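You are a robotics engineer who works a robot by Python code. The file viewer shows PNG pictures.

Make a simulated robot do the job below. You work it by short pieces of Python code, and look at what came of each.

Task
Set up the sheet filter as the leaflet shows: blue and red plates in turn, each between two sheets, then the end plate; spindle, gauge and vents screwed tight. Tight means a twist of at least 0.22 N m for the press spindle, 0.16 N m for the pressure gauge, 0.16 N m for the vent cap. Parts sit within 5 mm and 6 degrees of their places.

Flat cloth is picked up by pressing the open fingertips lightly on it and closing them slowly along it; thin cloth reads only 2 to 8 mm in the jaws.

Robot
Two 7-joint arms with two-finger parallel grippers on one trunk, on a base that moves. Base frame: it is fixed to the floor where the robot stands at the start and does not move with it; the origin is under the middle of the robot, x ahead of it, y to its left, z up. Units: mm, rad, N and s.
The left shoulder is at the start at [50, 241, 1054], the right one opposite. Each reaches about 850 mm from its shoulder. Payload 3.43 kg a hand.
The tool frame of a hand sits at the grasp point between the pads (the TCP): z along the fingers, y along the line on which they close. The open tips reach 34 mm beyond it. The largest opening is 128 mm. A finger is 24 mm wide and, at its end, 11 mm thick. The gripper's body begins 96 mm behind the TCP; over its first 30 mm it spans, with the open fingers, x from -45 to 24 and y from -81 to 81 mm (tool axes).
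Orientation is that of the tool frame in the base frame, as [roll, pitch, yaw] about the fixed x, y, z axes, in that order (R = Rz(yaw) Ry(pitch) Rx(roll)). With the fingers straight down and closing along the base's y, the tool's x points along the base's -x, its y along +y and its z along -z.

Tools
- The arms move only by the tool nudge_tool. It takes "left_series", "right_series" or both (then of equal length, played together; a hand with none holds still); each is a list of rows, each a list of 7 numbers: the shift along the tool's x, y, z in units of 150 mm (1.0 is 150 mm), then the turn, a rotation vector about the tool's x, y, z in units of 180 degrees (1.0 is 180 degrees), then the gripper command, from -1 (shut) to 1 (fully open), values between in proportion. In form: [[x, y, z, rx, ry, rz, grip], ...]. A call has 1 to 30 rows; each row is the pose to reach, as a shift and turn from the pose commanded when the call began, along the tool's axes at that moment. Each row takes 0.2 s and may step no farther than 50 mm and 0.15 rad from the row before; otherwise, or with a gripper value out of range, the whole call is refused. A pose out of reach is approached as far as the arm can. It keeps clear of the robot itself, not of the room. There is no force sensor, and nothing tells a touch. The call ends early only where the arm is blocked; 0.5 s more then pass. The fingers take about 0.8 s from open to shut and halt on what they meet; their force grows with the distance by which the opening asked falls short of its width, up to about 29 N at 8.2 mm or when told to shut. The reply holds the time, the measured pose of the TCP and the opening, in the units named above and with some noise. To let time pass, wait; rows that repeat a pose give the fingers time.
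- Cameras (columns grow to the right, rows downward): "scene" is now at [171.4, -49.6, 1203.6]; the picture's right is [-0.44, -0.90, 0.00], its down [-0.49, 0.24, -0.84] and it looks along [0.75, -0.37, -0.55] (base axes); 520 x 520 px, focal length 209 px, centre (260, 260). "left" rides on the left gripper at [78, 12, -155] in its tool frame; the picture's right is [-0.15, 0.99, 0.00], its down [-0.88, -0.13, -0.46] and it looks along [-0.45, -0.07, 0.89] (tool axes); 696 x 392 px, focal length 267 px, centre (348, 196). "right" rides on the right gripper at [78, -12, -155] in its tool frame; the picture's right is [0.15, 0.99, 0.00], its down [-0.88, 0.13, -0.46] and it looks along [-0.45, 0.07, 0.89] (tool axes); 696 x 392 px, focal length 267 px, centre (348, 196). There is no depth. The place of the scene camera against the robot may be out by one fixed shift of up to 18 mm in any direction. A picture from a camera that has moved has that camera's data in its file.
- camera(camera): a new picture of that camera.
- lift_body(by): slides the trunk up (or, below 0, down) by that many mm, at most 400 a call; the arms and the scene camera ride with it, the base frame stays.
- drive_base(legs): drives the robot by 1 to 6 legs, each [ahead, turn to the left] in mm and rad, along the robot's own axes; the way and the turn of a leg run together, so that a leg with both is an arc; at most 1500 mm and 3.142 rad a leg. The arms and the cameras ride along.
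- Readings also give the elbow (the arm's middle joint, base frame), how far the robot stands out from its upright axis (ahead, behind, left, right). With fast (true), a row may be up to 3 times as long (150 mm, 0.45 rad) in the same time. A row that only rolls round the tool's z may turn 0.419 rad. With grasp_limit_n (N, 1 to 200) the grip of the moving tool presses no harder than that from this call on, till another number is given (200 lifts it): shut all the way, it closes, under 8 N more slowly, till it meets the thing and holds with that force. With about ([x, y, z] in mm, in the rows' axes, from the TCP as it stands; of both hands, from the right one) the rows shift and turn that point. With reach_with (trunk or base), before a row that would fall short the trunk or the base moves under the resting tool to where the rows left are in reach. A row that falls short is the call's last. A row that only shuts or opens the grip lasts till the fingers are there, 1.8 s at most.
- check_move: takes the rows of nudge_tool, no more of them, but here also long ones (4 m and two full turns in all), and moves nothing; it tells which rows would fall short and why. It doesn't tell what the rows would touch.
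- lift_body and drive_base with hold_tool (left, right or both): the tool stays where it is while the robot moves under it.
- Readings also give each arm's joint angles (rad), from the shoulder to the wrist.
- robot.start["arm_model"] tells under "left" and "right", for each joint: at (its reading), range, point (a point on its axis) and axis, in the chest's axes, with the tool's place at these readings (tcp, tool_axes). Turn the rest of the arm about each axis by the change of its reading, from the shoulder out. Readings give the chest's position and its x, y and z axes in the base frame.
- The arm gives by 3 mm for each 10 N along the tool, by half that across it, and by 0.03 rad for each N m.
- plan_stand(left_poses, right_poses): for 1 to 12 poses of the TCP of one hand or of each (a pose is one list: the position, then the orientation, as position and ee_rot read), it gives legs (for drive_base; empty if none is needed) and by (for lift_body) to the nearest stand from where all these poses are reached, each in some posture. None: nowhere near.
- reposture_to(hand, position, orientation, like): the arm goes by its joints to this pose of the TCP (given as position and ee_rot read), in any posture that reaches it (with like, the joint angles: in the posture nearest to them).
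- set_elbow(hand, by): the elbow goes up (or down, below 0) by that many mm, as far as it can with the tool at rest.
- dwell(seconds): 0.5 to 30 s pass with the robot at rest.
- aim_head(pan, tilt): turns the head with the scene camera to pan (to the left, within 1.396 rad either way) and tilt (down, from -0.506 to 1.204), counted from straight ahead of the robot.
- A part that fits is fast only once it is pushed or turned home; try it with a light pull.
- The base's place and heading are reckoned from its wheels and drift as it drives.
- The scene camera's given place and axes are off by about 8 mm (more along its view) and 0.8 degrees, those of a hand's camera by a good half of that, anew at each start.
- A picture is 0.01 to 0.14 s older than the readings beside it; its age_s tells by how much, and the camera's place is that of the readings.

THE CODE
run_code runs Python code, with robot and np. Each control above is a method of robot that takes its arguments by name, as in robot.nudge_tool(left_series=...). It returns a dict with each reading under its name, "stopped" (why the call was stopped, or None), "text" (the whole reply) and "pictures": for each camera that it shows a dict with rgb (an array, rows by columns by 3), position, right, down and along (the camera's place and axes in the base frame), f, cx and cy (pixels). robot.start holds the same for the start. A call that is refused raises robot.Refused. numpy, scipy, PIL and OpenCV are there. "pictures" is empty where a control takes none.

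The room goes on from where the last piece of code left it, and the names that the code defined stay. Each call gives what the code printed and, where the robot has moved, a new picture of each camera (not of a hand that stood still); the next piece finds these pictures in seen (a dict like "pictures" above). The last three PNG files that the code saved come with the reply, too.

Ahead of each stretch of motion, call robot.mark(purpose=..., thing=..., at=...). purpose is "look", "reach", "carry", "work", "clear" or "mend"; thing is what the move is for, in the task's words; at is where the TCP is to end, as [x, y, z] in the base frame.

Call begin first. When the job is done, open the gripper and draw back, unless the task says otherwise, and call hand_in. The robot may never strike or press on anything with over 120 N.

Request:
begin()

```text
The code runs in /workdir/runs/start0.
time: 0.0
left_position: [341.3, 149.7, 1081.8]
left_ee_rot: [-3.14, 0.001, 3.141]
left_opening: 128.1
left_joint angles: [2.082, 0.642, -1.288, 1.831, 2.168, -1.99, 1.381]
left_elbow: [275.7, 413.0, 1186.5]
right_position: [328.8, -176.0, 1039.1]
right_ee_rot: [3.14, 0.002, -3.141]
right_opening: 127.8
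right_joint angles: [1.894, 0.747, -1.155, 2.007, -1.042, 2.011, -1.709]
right_elbow: [277.0, -438.5, 1137.8]
trunk travel left (down, up): [-225.0, 176.0]
robot x, y, heading: [-3.0, -3.4, 0.001]
stands out: [386.0, 280.0, 477.0, 506.0]
chest position: [-0.6, 0.6, 1054.6]
chest axes: [[1.0, 0.0, 0.0], [0.0, 1.0, 0.0], [0.0, 0.0, 1.0]]
head pan, tilt: [-0.456, 0.578]
at 0 s; pictures: scene, right, left
```

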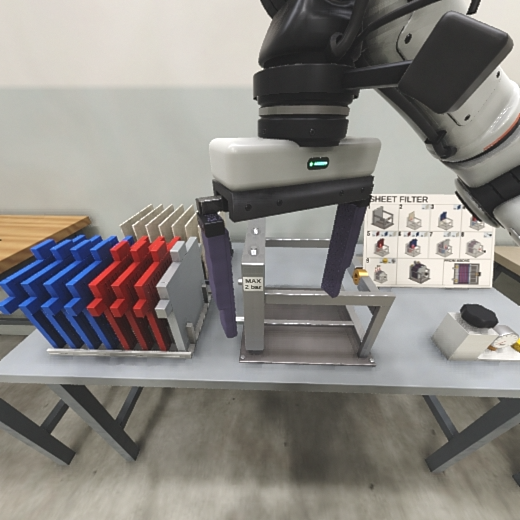

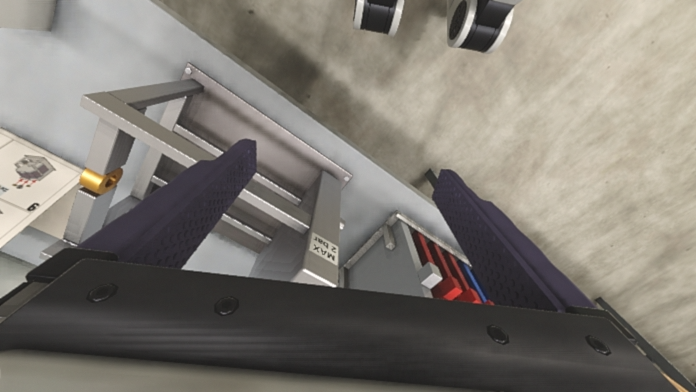

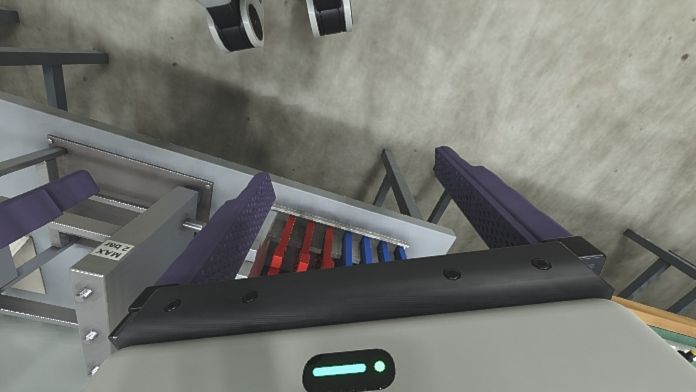

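```python
import json
from PIL import Image
s=robot.start
for k,v in s.items():
    if k!='pictures': print(k, v)
for k,p in s['pictures'].items():
    print(k,{a:(b if a!='rgb' else b.shape) for a,b in p.items()})
im=Image.fromarray(s['pictures']['scene']['rgb'])
im.crop((340,170,520,380)).resize((1080,1260),Image.LANCZOS).save('a.png')
im.crop((0,180,260,380)).resize((1300,1000),Image.LANCZOS).save('b.png')
print([m for m in dir(robot) if not m.startswith('_')])
```

```text
stopped None
text time: 0.0
left_position: [341.3, 149.7, 1081.8]
left_ee_rot: [-3.14, 0.001, 3.141]
left_opening: 128.1
left_joint angles: [2.082, 0.642, -1.288, 1.831, 2.168, -1.99, 1.381]
left_elbow: [275.7, 413.0, 1186.5]
right_position: [328.8, -176.0, 1039.1]
right_ee_rot: [3.14, 0.002, -3.141]
right_opening: 127.8
right_joint angles: [1.894, 0.747, -1.155, 2.007, -1.042, 2.011, -1.709]
right_elbow: [277.0, -438.5, 1137.8]
trunk travel left (down, up): [-225.0, 176.0]
robot x, y, heading: [-3.0, -3.4, 0.001]
stands out: [386.0, 280.0, 477.0, 506.0]
chest position: [-0.6, 0.6, 1054.6]
chest axes: [[1.0, 0.0, 0.0], [0.0, 1.0, 0.0], [0.0, 0.0, 1.0]]
head pan, tilt: [-0.456, 0.578]
time 0.0
left_position [341.3, 149.7, 1081.8]
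left_ee_rot [-3.14, 0.001, 3.141]
left_opening 128.1
left_joint angles [2.082, 0.642, -1.288, 1.831, 2.168, -1.99, 1.381]
left_elbow [275.7, 413.0, 1186.5]
right_position [328.8, -176.0, 1039.1]
right_ee_rot [3.14, 0.002, -3.141]
right_opening 127.8
right_joint angles [1.894, 0.747, -1.155, 2.007, -1.042, 2.011, -1.709]
right_elbow [277.0, -438.5, 1137.8]
trunk travel left (down, up) [-225.0, 176.0]
robot x, y, heading [-3.0, -3.4, 0.001]
stands out [386.0, 280.0, 477.0, 506.0]
chest position [-0.6, 0.6, 1054.6]
chest axes [[1.0, 0.0, 0.0], [0.0, 1.0, 0.0], [0.0, 0.0, 1.0]]
head pan, tilt [-0.456, 0.578]
arm_model {'left': {'at': [2.08148, 0.64176, -1.28753, 1.8305, 2.16718, -1.98933, 1.38021], 'range': [[-1.15192, 2.96706], [-0.40143, 2.56563], [-2.56563, 2.56563], [0.03491, 2.51327], [-2.86234, 2.86234], [-2.00713, 2.00713], [-3.00197, 3.00197]], 'point': [[50.0, 176.8, 0.0], [50.0, 241.2, 0.0], [115.0, 296.8, 36.4], [273.9, 411.4, 131.9], [305.9, 332.9, 181.2], [341.3, 149.9, 264.1], [341.3, 149.9, 209.1]], 'axis': [[0.0, -1.0, 0.0], [-0.4888, 0.0, 0.8724], [-0.6988, -0.5987, -0.3915], [0.6153, -0.2238, -0.7559], [-0.1732, 0.897, -0.4066], [-0.9819, -0.1896, 0.0], [-0.0001, 0.0002, 1.0]], 'slides': [False, False, False, False, False, False, False], 'tcp': [341.3, 149.8, 28.1], 'tool_axes': [[-1.0, -0.0001, -0.0001], [-0.0001, 1.0, -0.0002], [0.0001, -0.0002, -1.0]]}, 'right': {'at': [1.89438, 0.74683, -1.15611, 2.00713, -1.04196, 2.00992, -1.7092], 'range': [[-1.15192, 2.96706], [-0.40143, 2.56563], [-2.56563, 2.56563], [0.03491, 2.51327], [-2.86234, 2.86234], [-2.00713, 2.00713], [-3.00197, 3.00197]], 'point': [[50.0, -176.7, 0.0], [50.0, -241.1, 0.0], [114.7, -304.3, 21.7], [274.9, -438.3, 83.9], [303.3, -359.0, 134.0], [328.7, -176.2, 221.1], [328.7, -176.1, 166.1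]], 'axis': [[0.0, -1.0, 0.0], [0.3179, 0.0, -0.9481], [0.6958, -0.6793, 0.2333], [-0.5505, -0.2957, 0.7807], [0.1242, 0.8958, 0.4268], [-0.9905, 0.1374, -0.0001], [0.0004, 0.0018, -1.0]], 'slides': [False, False, False, False, False, False, False], 'tcp': [328.8, -175.8, -14.9], 'tool_axes': [[-1.0, -0.0006, -0.0004], [-0.0006, 1.0, 0.0018], [0.0004, 0.0018, -1.0]]}}
scene {'position': array([ 171.4,  -49.6, 1203.6]), 'right': array([-0.4394, -0.8983,  0.    ]), 'down': array([-0.4909,  0.2401, -0.8374]), 'along': array([ 0.7523, -0.368 , -0.5465]), 'f': 209.3, 'cx': 260.0, 'cy': 260.0, 'age_s': 0.032, 'rgb': (520, 520, 3)}
right {'position': array([ 251.4, -188.8, 1192.6]), 'right': array([-0.1488,  0.9888,  0.0019]), 'down': array([0.8799, 0.1315, 0.4566]), 'along': array([ 0.4512,  0.0695, -0.8897]), 'f': 267.3, 'cx': 348.0, 'cy': 196.0, 'age_s': 0.021, 'rgb': (392, 696, 3)}
left {'position': array([ 264. ,  162.3, 1237.9]), 'right': array([1.456e-01, 9.893e-01, 9.000e-04]), 'down': array([ 0.8808, -0.13  ,  0.4553]), 'along': array([ 0.4506, -0.0655, -0.8904]), 'f': 267.3, 'cx': 348.0, 'cy': 196.0, 'age_s': 0.035, 'rgb': (392, 696, 3)}
['Refused', 'start']
at 0 s; pictures: a.png, b.png
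```

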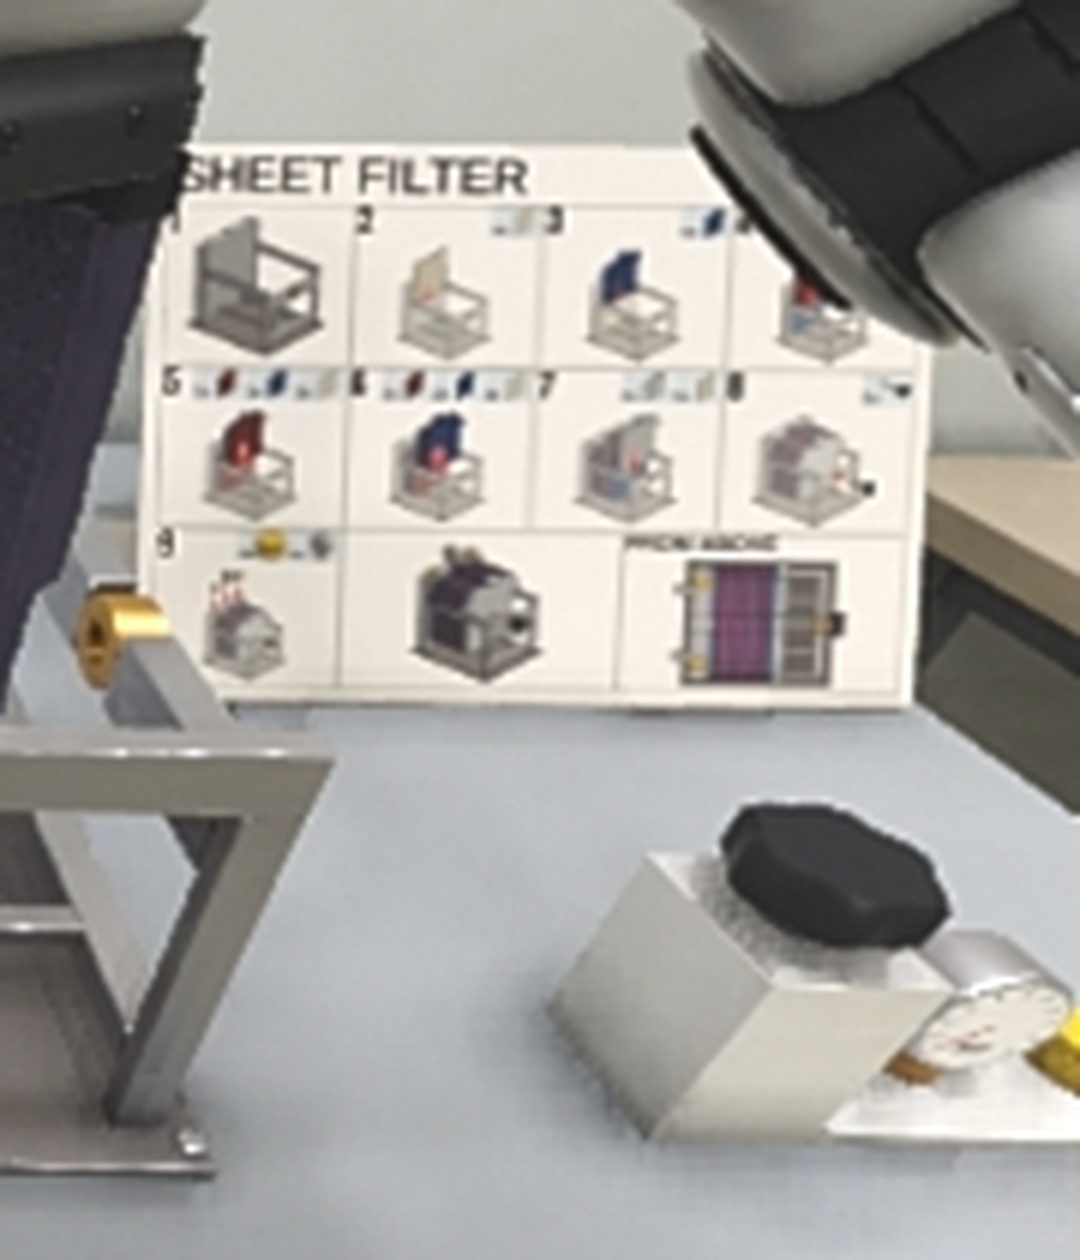

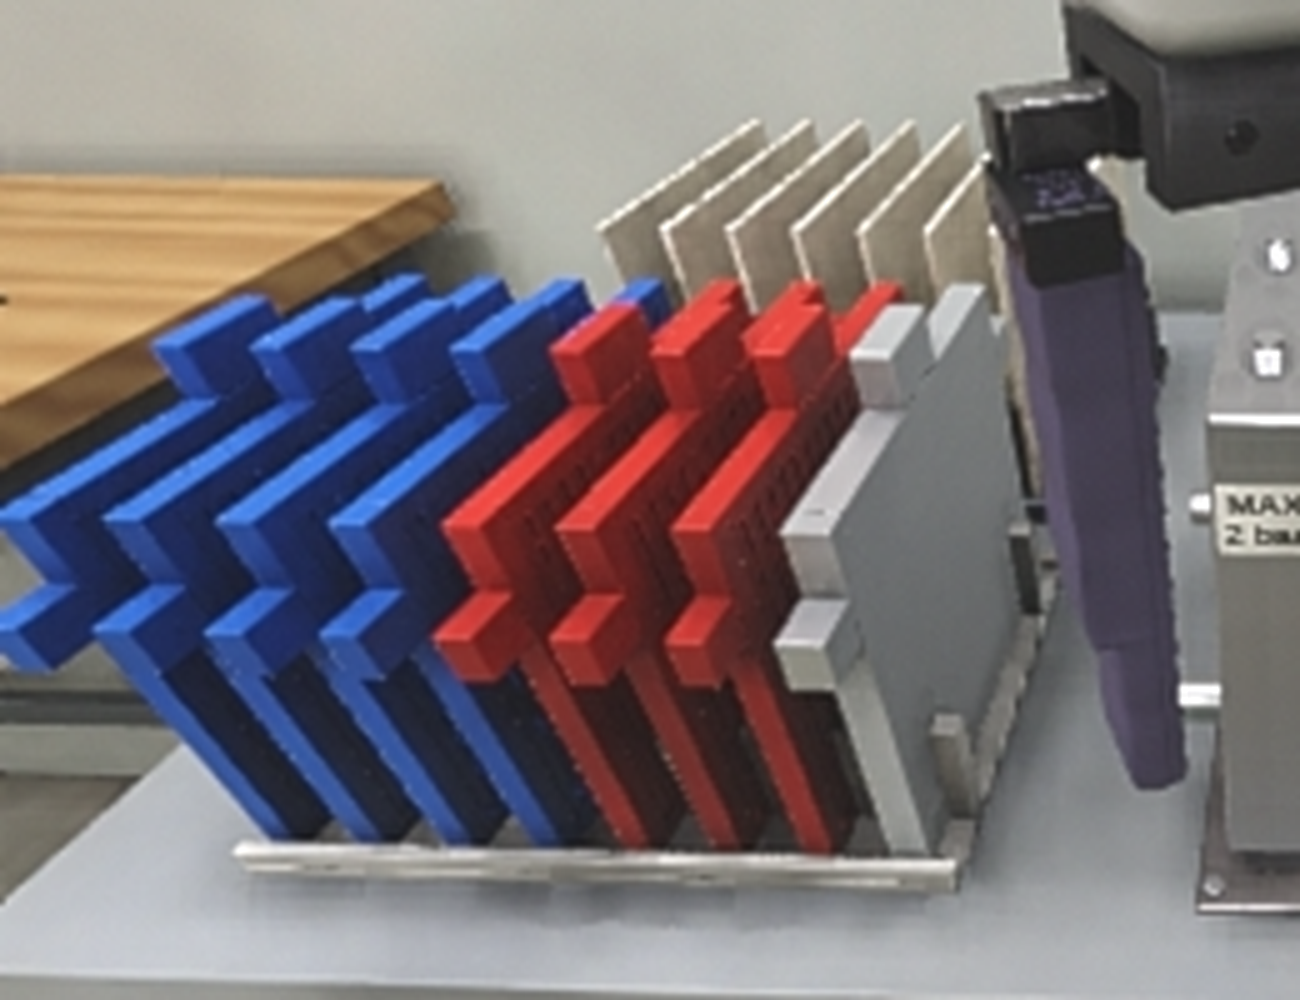

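```python
import cv2
from scipy.spatial.transform import Rotation as Rot
np.set_printoptions(precision=2,suppress=True,linewidth=160)
def ray(p,u,v):
    d=np.array(p['along'])+np.array(p['right'])*(u-p['cx'])/p['f']+np.array(p['down'])*(v-p['cy'])/p['f']
    return np.array(p['position'],float), d/np.linalg.norm(d)
def tri(*obs):
    A=np.zeros((3,3));b=np.zeros(3);rs=[]
    for p,u,v in obs:
        o,d=ray(p,u,v);M=np.eye(3)-np.outer(d,d);A+=M;b+=M@o;rs.append((o,d))
    X=np.linalg.solve(A,b)
    return X,[round(float(np.linalg.norm(np.cross(X-o,d))),1) for o,d in rs]
def onz(p,u,v,z):
    o,d=ray(p,u,v);return o+d*(z-o[2])/d[2]
def proj(p,X):
    X=np.array(X,float)-p['position'];z=X@p['along']
    return np.stack([p['cx']+p['f']*(X@p['right'])/z,p['cy']+p['f']*(X@p['down'])/z],-1)
def crop(p,box,k,name,grid=0):
    rgb=p['rgb'] if isinstance(p,dict) else p
    im=Image.fromarray(rgb).crop(box); im=im.resize((int(im.width*k),int(im.height*k)),Image.BICUBIC)
    if grid:
        from PIL import ImageDraw
        d=ImageDraw.Draw(im)
        for x in range((box[0]//grid+1)*grid,box[2],grid):
            d.line([((x-box[0])*k,0),((x-box[0])*k,8)],fill=(255,0,255)); d.text(((x-box[0])*k+2,8),str(x),fill=(255,0,255))
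        for y in range((box[1]//grid+1)*grid,box[3],grid):
            d.line([(0,(y-box[1])*k),(8,(y-box[1])*k)],fill=(255,0,255)); d.text((10,(y-box[1])*k-5),str(y),fill=(255,0,255))
    im.save(name)
S0,R0,L0=[s['pictures'][k] for k in('scene','right','left')]
print(tri((S0,240,362),(R0,353,178),(L0,213,183)))
print(tri((S0,376,365),(R0,189,63),(L0,49,136)))
print(tri((S0,395,296),(R0,82,96)))
print(tri((S0,359,274),(R0,100,180)))
print(tri((S0,242,264),(L0,70,266)))
print(tri((S0,192,355),(R0,396,213)))
crop(S0,(200,180,420,380),5,'a.png',20)
crop(R0,(0,40,520,320),2.5,'b.png',20)
crop(L0,(0,100,480,392),2.5,'c.png',20)
```

```text
(array([ 447.79, -142.42,  730.58]), [10.8, 6.7, 5.0])
(array([ 303.62, -434.07,  715.4 ]), [6.5, 9.6, 8.1])
(array([ 326.18, -431.63,  917.97]), [7.3, 7.3])
(array([ 442.28, -476.79,  877.06]), [8.8, 8.8])
(array([ 403.61, -134.59, 1035.49]), [0.7, 0.7])
(array([541.5 , -34.1 , 684.19]), [6.1, 6.1])
at 0 s; pictures: a.png, b.png, c.png
```

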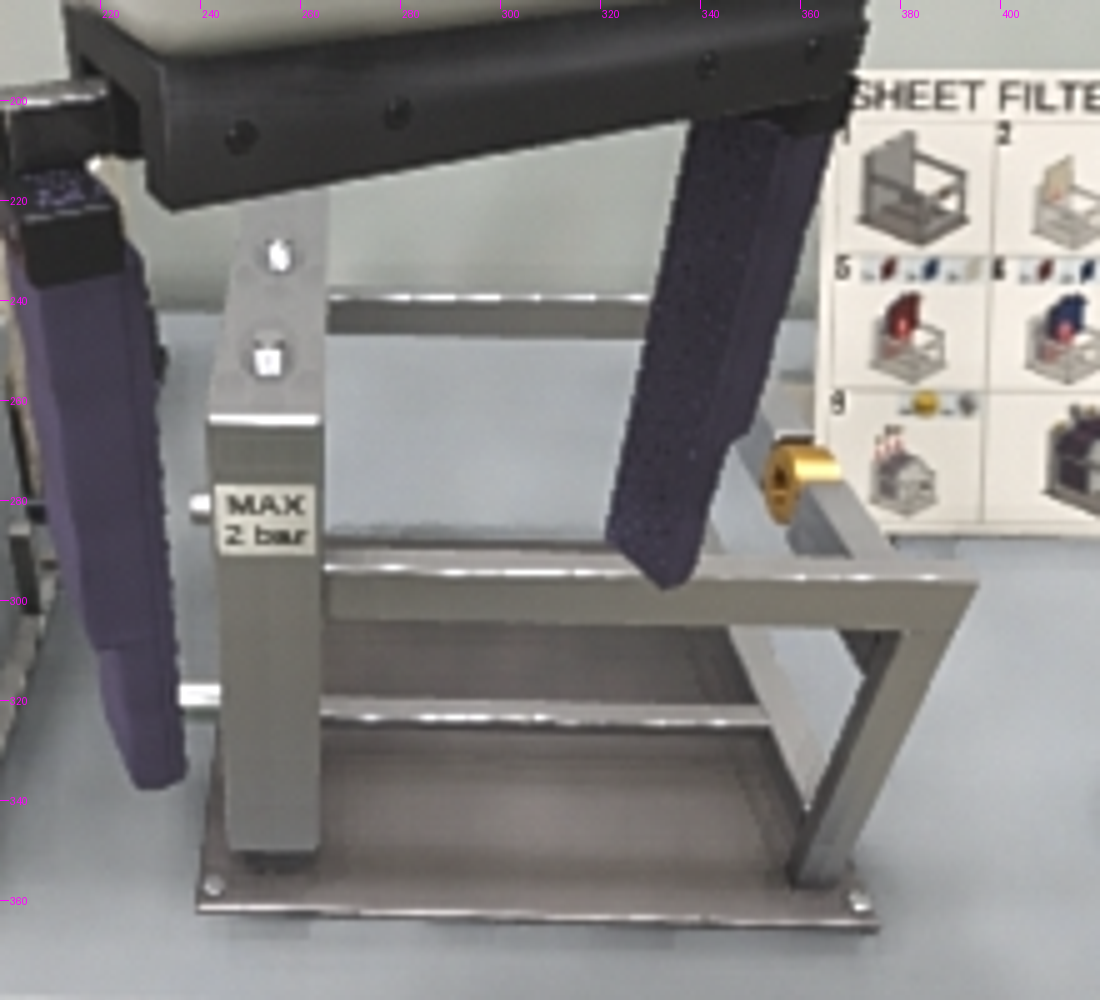

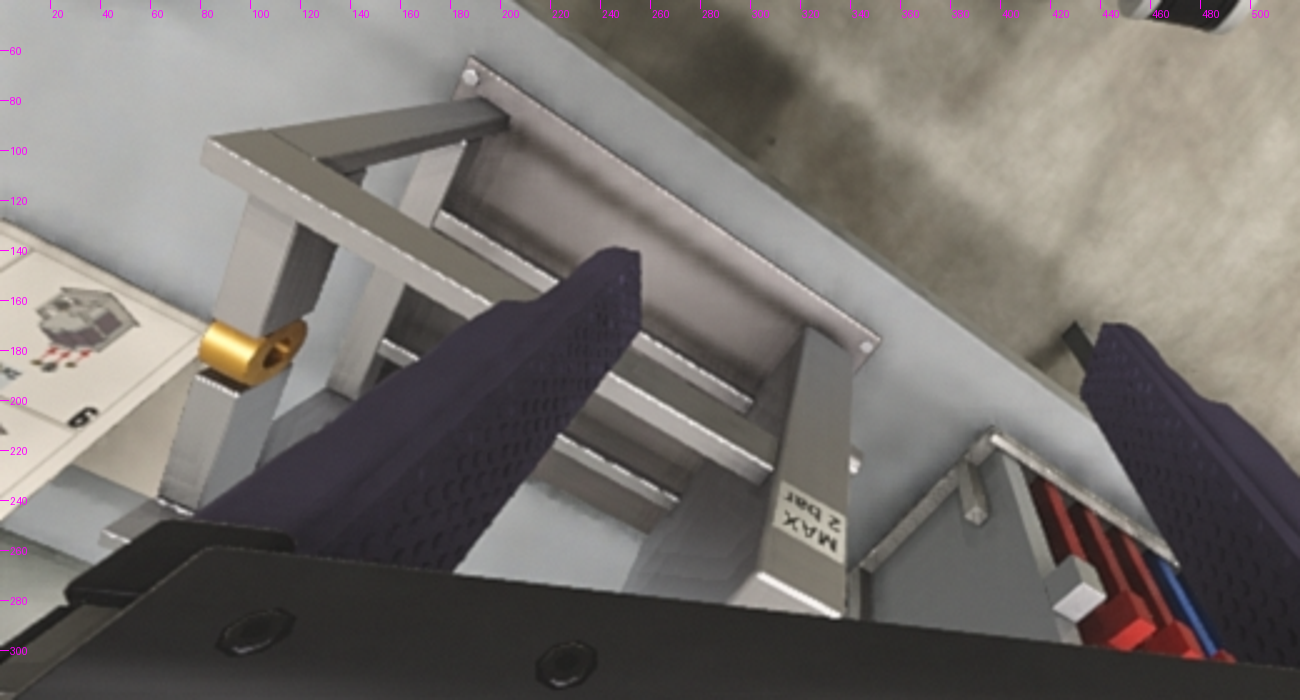

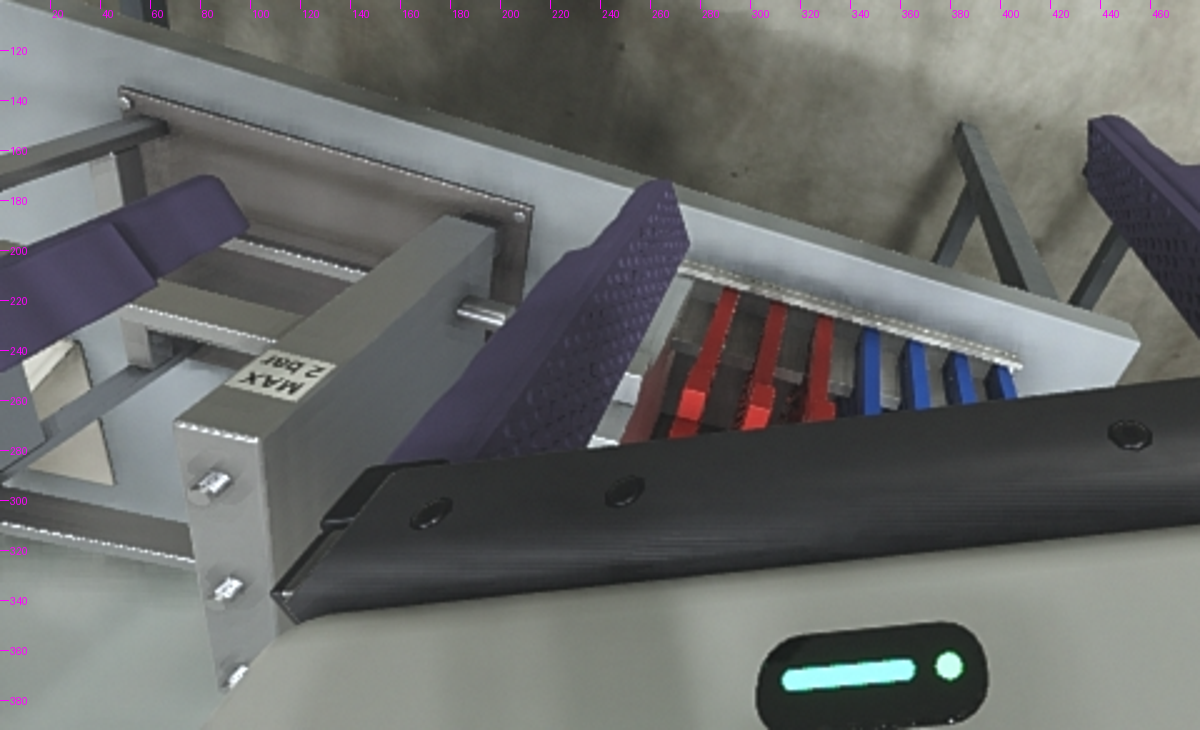

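```python
import time
def snap(cam,n=1):
    ps=[]
    for i in range(n):
        r=robot.camera(camera=cam); ps.append(r['pictures'][cam])
    p=dict(ps[-1]); p['rgb']=np.mean([q['rgb'].astype(float) for q in ps],0).round().astype(np.uint8)
    for k in('position','right','down','along'): p[k]=np.mean([q[k] for q in ps],0)
    p['r']={k:v for k,v in r.items() if k not in('pictures','text')}
    return p
S0=snap('scene',6);R0=snap('right',4);L0=snap('left',4)
print(S0['r'])
print(tri((S0,242,263),(L0,104,275),(R0,336,286)))
print(tri((S0,264,263),(L0,70,269),(R0,303,269)))
print(tri((S0,253.5,251),(L0,86,291)))
for n,uv in dict(w1=(378,30),w2=(480,45)).items(): print(n,onz(R0,*uv,50))
for n,uv in dict(w1=(235,45),w2=(330,32)).items(): print(n,onz(L0,*uv,50))
th=-0.456;Rt=Rot.from_euler('z',th).as_matrix()
for n,uv in dict(edgeL=(0,374),edgeR=(519,390),rackFL=(47,352),rackFR=(192,355),backedge=(230,243),leafL=(364,287),leafR=(492,288),block=(448,360),pFL=(240,362),pFR=(376,365),pB=(290,288)).items(): print(n,Rt.T@onz(S0,*uv,720))
crop(S0,(350,185,510,300),8,'a.png')
```

```text
{'stopped': None, 'taken': ''}
(array([ 456.17, -163.51,  994.12]), [9.5, 5.0, 6.6])
(array([ 440.58, -198.76,  993.33]), [9.0, 4.0, 6.3])
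(array([ 459.76, -177.39, 1012.62]), [3.6, 3.6])
w1 [142.37 -92.55  50.  ]
w2 [132.48 292.98  50.  ]
w1 [ 151.7  -262.25   50.  ]
w2 [162.85 109.13  50.  ]
edgeL [435.47 630.4  720.  ]
edgeR [ 402.15 -529.88  720.  ]
rackFL [490.97 569.39 720.  ]
rackFR [483.18 200.83 720.  ]
backedge [1066.87  176.76  720.  ]
leafL [ 742.82 -335.59  720.  ]
leafR [ 737.93 -782.48  720.  ]
block [ 470.69 -427.65  720.  ]
pFL [465.03  79.65 720.  ]
pFR [ 457.87 -246.05  720.  ]
pB [737.17 -73.72 720.  ]
at 0 s; pictures: a.png
```

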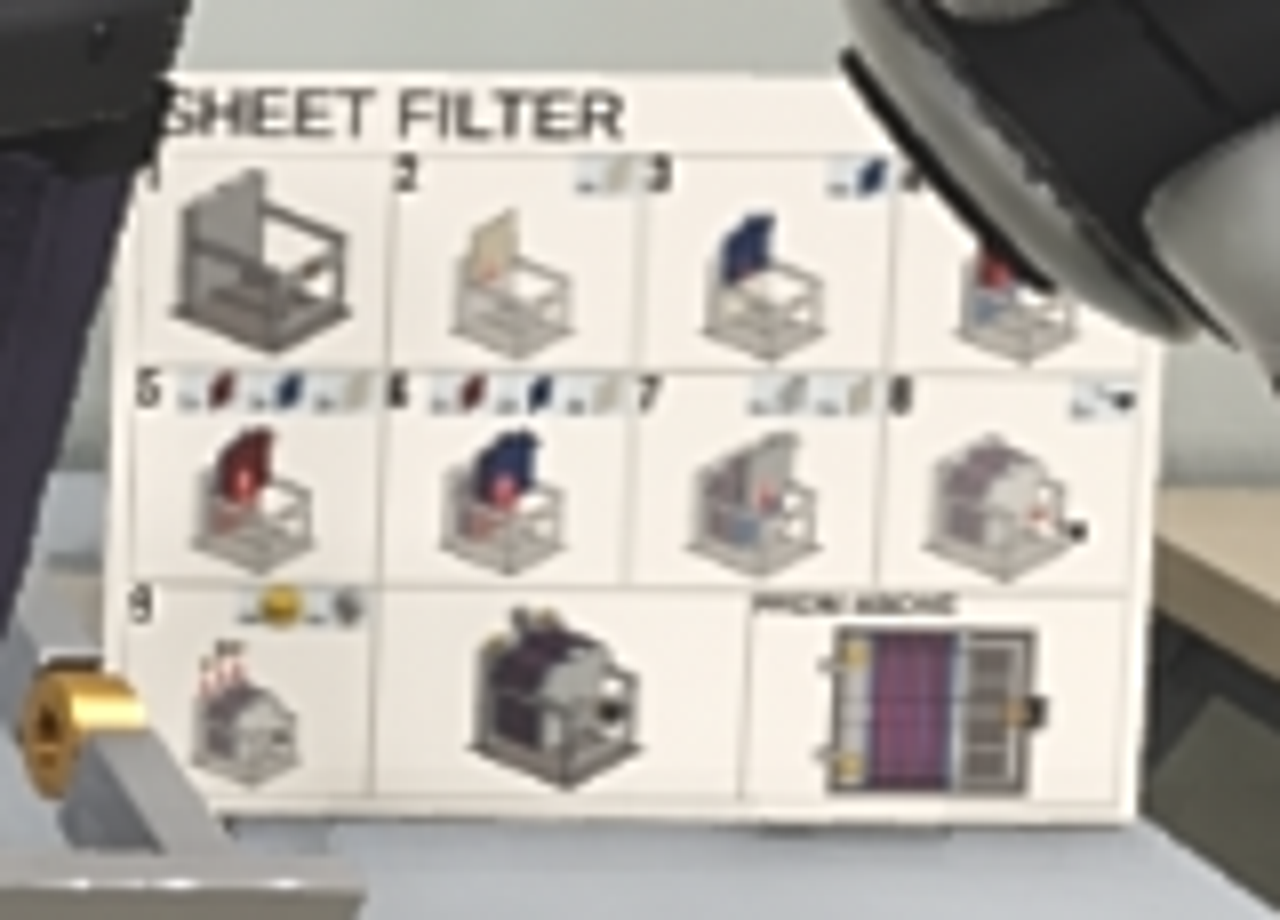

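```python
for p,a,b in((R0,(352,175.5),(188.5,62.5)),(L0,(213,182),(48,135)),(S0,(239.5,361.5),(375.5,365))):
    A=onz(p,*a,724);B=onz(p,*b,724);d=A-B;print(A,B,np.linalg.norm(d),np.arctan2(d[1],d[0])-np.pi/2)
for n,uv in dict(legL=(133,458),legR=(433,472),legL2=(68,463)).items(): print(n,Rt.T@onz(S0,*uv,0))
for z in (940,960,980):
  print(z,[Rt.T@onz(S0,*uv,z) for uv in((120,226),(152,204),(185.5,226),(192,205))])
for z in (980,1000):
  print(z,[Rt.T@onz(S0,*uv,z) for uv in((32,249),(50,239),(174,251),(181,241))])
```

```text
[ 444.73 -151.19  724.  ] [ 293.5  -434.31  724.  ] 320.9715128442069 -0.4905789229984836
[ 449.93 -151.39  724.  ] [ 308.5  -429.48  724.  ] 311.9935904615337 -0.4704671225015755
[ 451.97 -131.96  724.  ] [ 302.17 -418.39  724.  ] 323.23932362637527 -0.4818751716408889
legL [463.32 576.78   0.  ]
legR [ 421.55 -682.13    0.  ]
legL2 [447.22 843.84   0.  ]
940 [array([770.1 , 461.14, 940.  ]), array([979.45, 453.64, 940.  ]), array([770.32, 260.17, 940.  ]), array([967.65, 294.14, 940.  ])]
960 [array([725.01, 428.5 , 960.  ]), array([918.47, 421.57, 960.  ]), array([725.21, 242.78, 960.  ]), array([907.57, 274.17, 960.  ])]
980 [array([679.91, 395.86, 980.  ]), array([857.49, 389.5 , 980.  ]), array([680.09, 225.38, 980.  ]), array([847.48, 254.2 , 980.  ])]
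980 [array([560.66, 516.1 , 980.  ]), array([606.62, 516.5 , 980.  ]), array([552.65, 211.32, 980.  ]), array([597.13, 210.78, 980.  ])]
1000 [array([ 526.23,  472.7 , 1000.  ]), array([ 568.08,  473.07, 1000.  ]), array([ 518.94,  195.19, 1000.  ]), array([ 559.44,  194.69, 1000.  ])]
at 0 s; pictures: none, as the robot has not moved
```

```python
def show(r):
    for k,v in r.items():
        if k not in('pictures','text'): print(k,v)
robot.mark(purpose='reach',thing='sheets and plates at the table',at=[500,-90,1230])
r=robot.lift_body(by=150);print(r['stopped'])
S1=snap('scene',4);R1=snap('right',3);L1=snap('left',3)
r=robot.drive_base(legs=[[30,-0.481],[120,0]]);show(r)
r=robot.aim_head(pan=0,tilt=0.75);show(r)
```

```text
None
stopped None
time 5.2
left_position [509.2, -85.6, 1231.6]
left_ee_rot [3.141, 0.0, 2.669]
left_opening 128.1
left_joint angles [2.086, 0.639, -1.288, 1.826, 2.169, -1.991, 1.379]
left_elbow [567.6, 182.8, 1337.0]
right_position [349.4, -368.2, 1187.9]
right_ee_rot [3.139, 0.002, 2.67]
right_opening 127.8
right_joint angles [1.899, 0.747, -1.157, 2.004, -1.04, 2.011, -1.71]
right_elbow [182.9, -576.8, 1288.9]
trunk travel left (down, up) [-373.0, 28.0]
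robot x, y, heading [137.4, -64.2, -0.475]
stands out [387.0, 280.0, 476.0, 506.0]
chest position [137.0, -60.9, 1201.9]
chest axes [[0.8901, -0.4557, -0.0009], [0.4557, 0.8901, 0.0], [0.0008, -0.0004, 1.0]]
head pan, tilt [-0.456, 0.578]
stopped None
time 6.5
left_position [509.0, -85.4, 1232.0]
left_ee_rot [3.141, 0.0, 2.669]
left_opening 128.1
left_joint angles [2.086, 0.639, -1.288, 1.826, 2.169, -1.991, 1.379]
left_elbow [567.6, 182.8, 1337.0]
right_position [349.2, -368.2, 1188.3]
right_ee_rot [3.139, 0.002, 2.67]
right_opening 127.8
right_joint angles [1.899, 0.747, -1.157, 2.004, -1.038, 2.011, -1.71]
right_elbow [182.9, -576.8, 1288.9]
trunk travel left (down, up) [-373.0, 28.0]
robot x, y, heading [137.9, -64.4, -0.475]
stands out [386.0, 280.0, 476.0, 506.0]
chest position [136.8, -60.8, 1201.9]
chest axes [[0.8901, -0.4557, 0.0], [0.4557, 0.8901, 0.0], [0.0, 0.0, 1.0]]
head pan, tilt [0.0, 0.752]
at 7 s; pictures: scene, right, left
```

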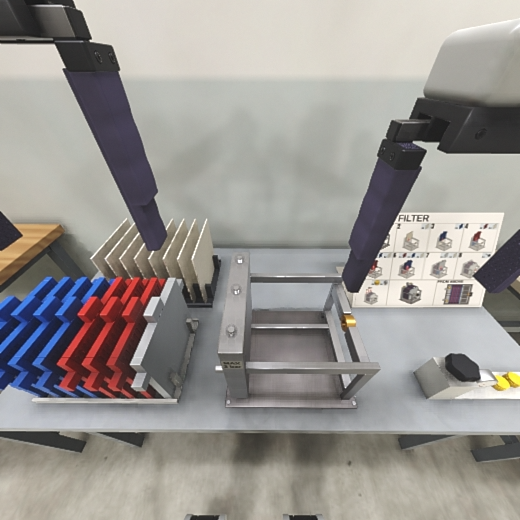

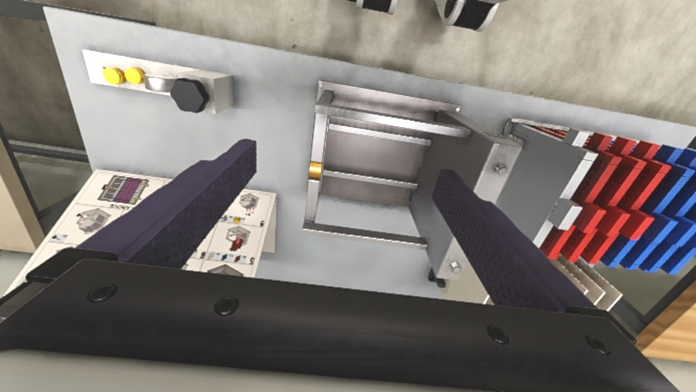

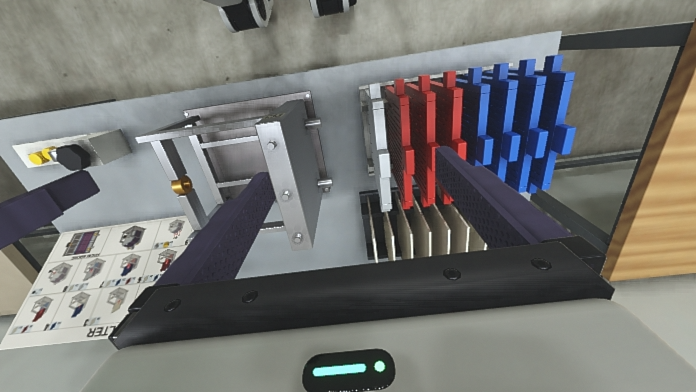

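```python
S2=snap('scene',8);R2=snap('right',8);L2=snap('left',8)
import pickle
crop(S2,(0,200,260,420),5,'a.png',20)
crop(S2,(200,200,520,430),4.5,'b.png',20)
crop(L2,(330,20,600,290),4.5,'c.png',20)
```

```text
at 7 s; pictures: a.png, b.png, c.png
```

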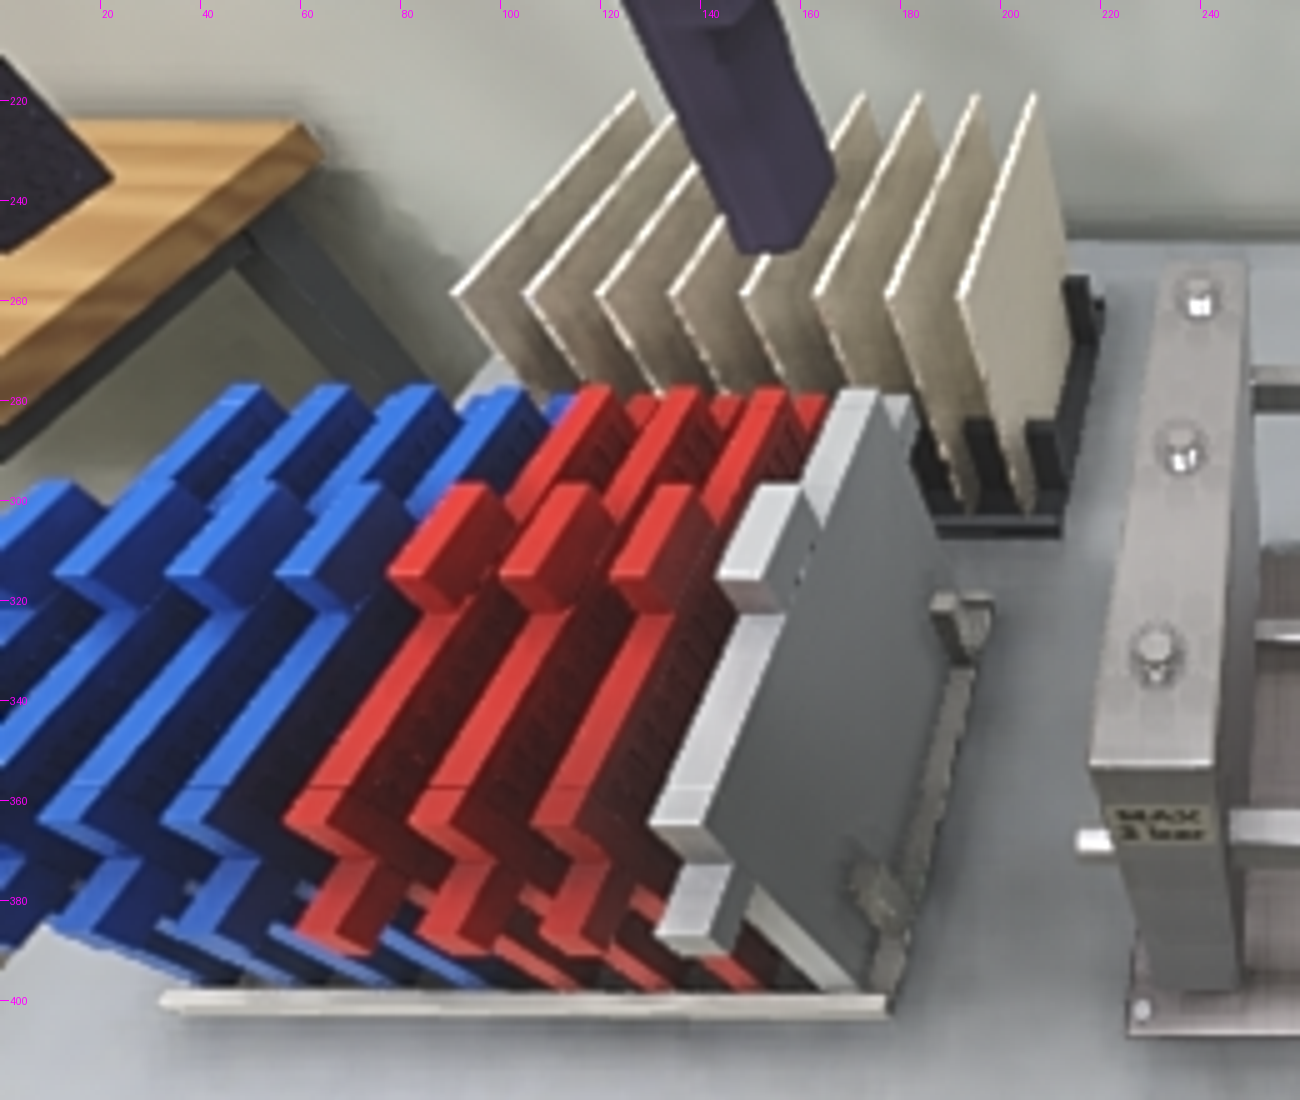

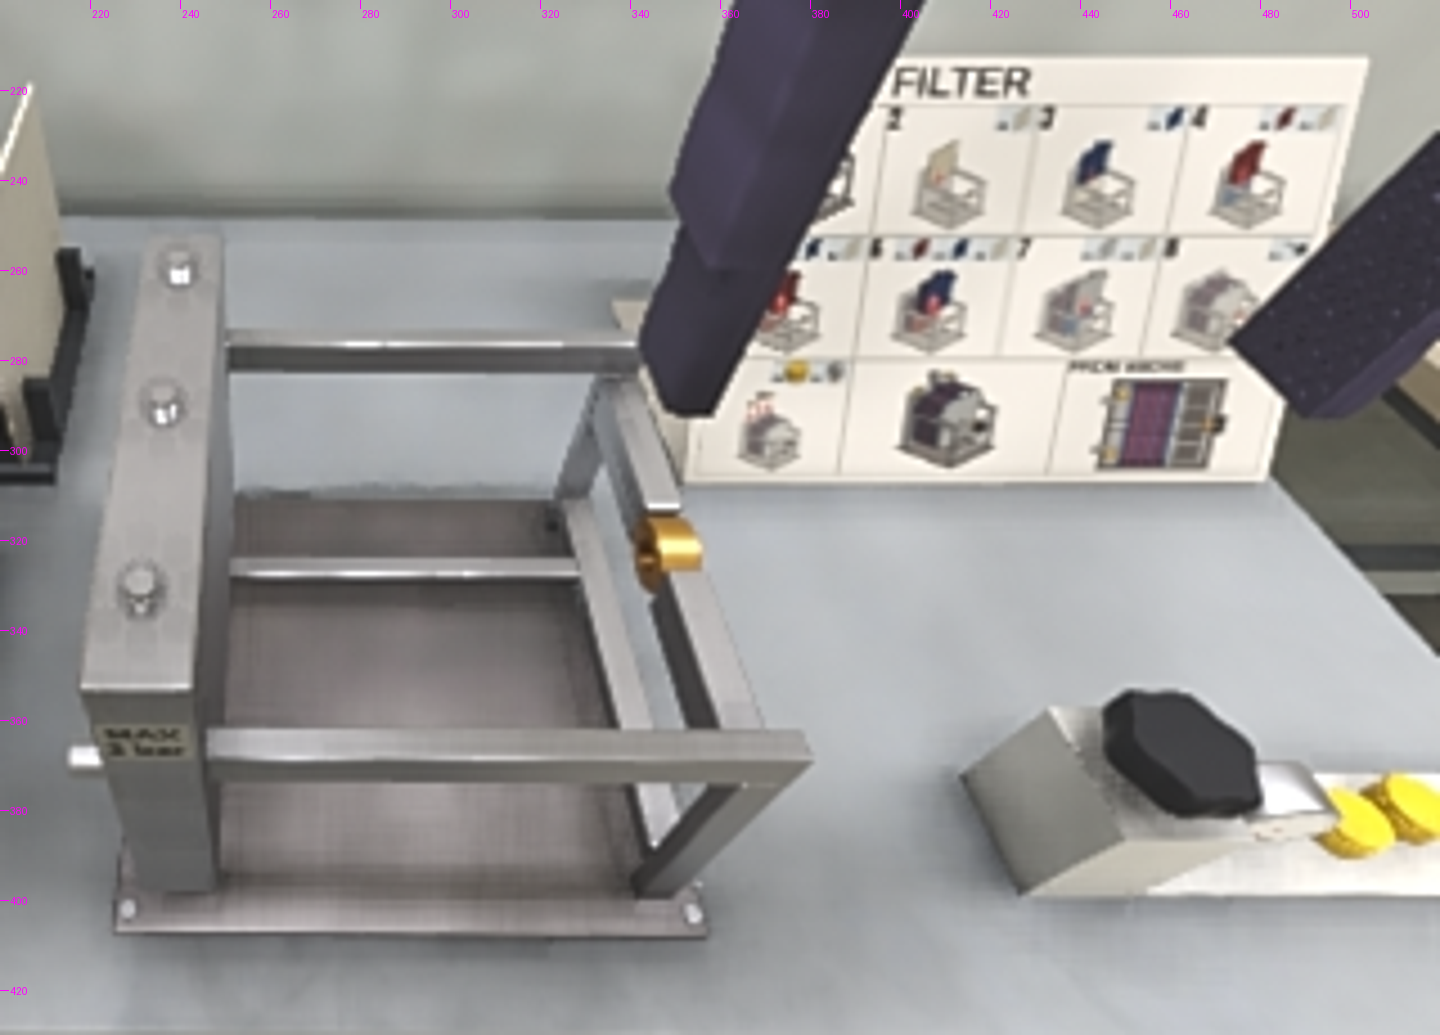

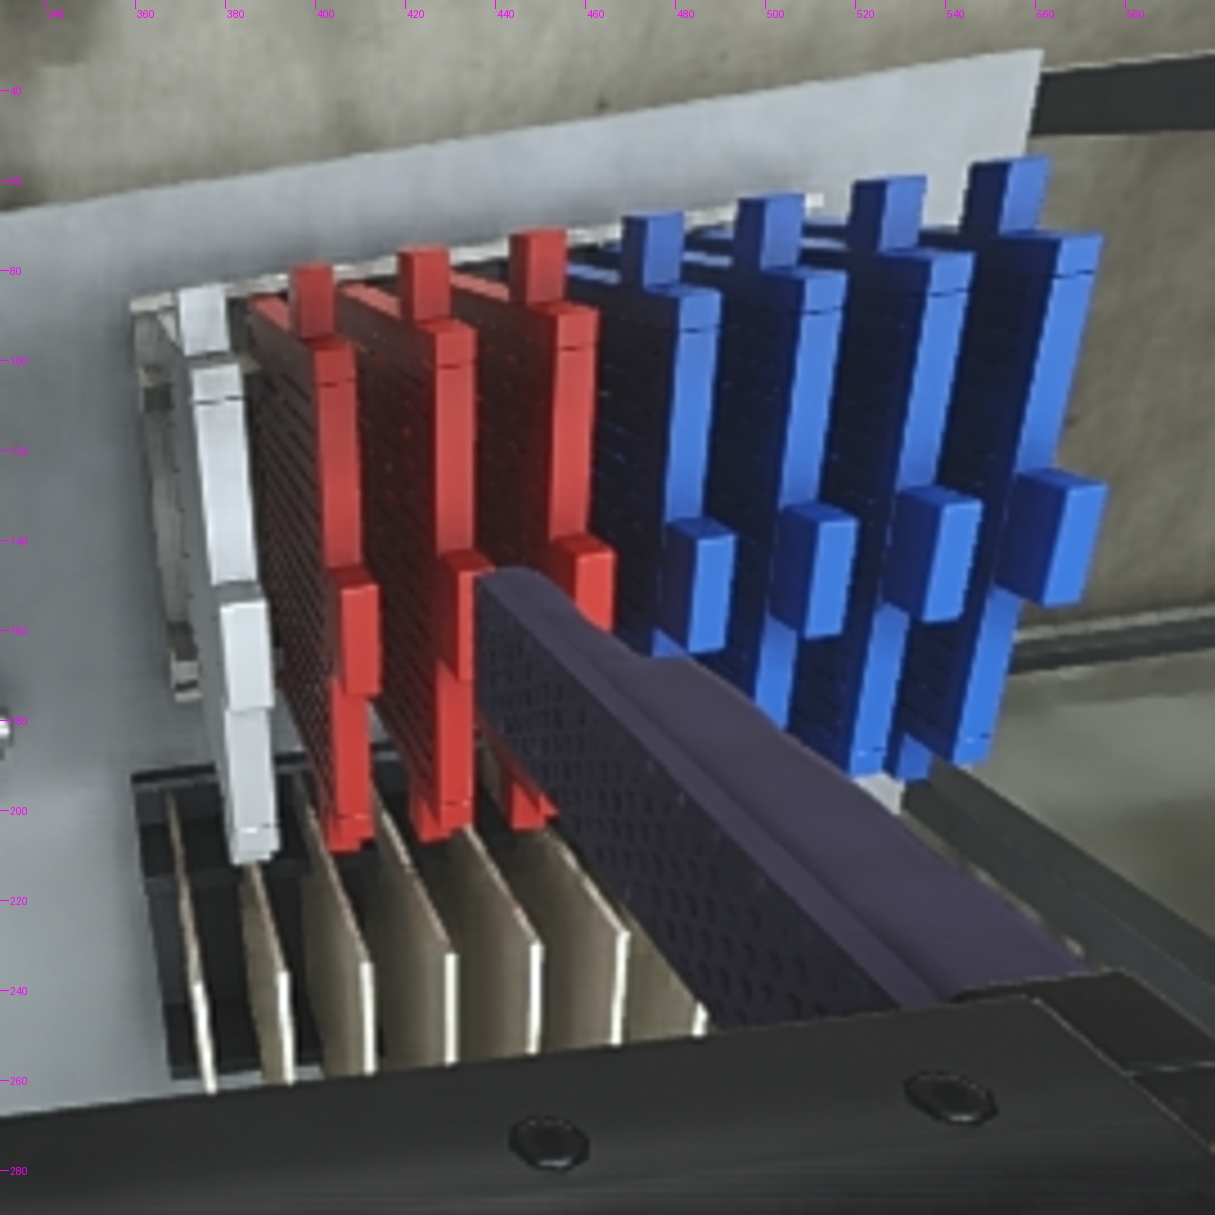

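```python
crop(L2,(120,70,350,270),6,'a.png',10)
crop(R2,(290,60,540,300),5.5,'b.png',10)
crop(R2,(70,30,280,250),6,'c.png',10)
for p in(S2,R2,L2): print({k:v for k,v in p.items() if k!='rgb'})
```

```text
{'position': array([ 292.1, -141. , 1333.1]), 'right': array([-0.46, -0.89,  0.  ]), 'down': array([-0.61,  0.31, -0.73]), 'along': array([ 0.65, -0.33, -0.68]), 'f': 209.3, 'cx': 260.0, 'cy': 260.0, 'age_s': 0.045, 'r': {'stopped': None, 'taken': ''}}
{'position': array([ 276.8, -342.9, 1343. ]), 'right': array([0.32, 0.95, 0.  ]), 'down': array([ 0.84, -0.29,  0.46]), 'along': array([ 0.43, -0.14, -0.89]), 'f': 267.3, 'cx': 348.0, 'cy': 196.0, 'age_s': 0.033, 'r': {'stopped': None, 'taken': ''}}
{'position': array([ 446.5,  -39.4, 1386.3]), 'right': array([0.58, 0.81, 0.  ]), 'down': array([ 0.72, -0.52,  0.46]), 'along': array([ 0.37, -0.26, -0.89]), 'f': 267.3, 'cx': 348.0, 'cy': 196.0, 'age_s': 0.048, 'r': {'stopped': None, 'taken': ''}}
at 7 s; pictures: a.png, b.png, c.png
```

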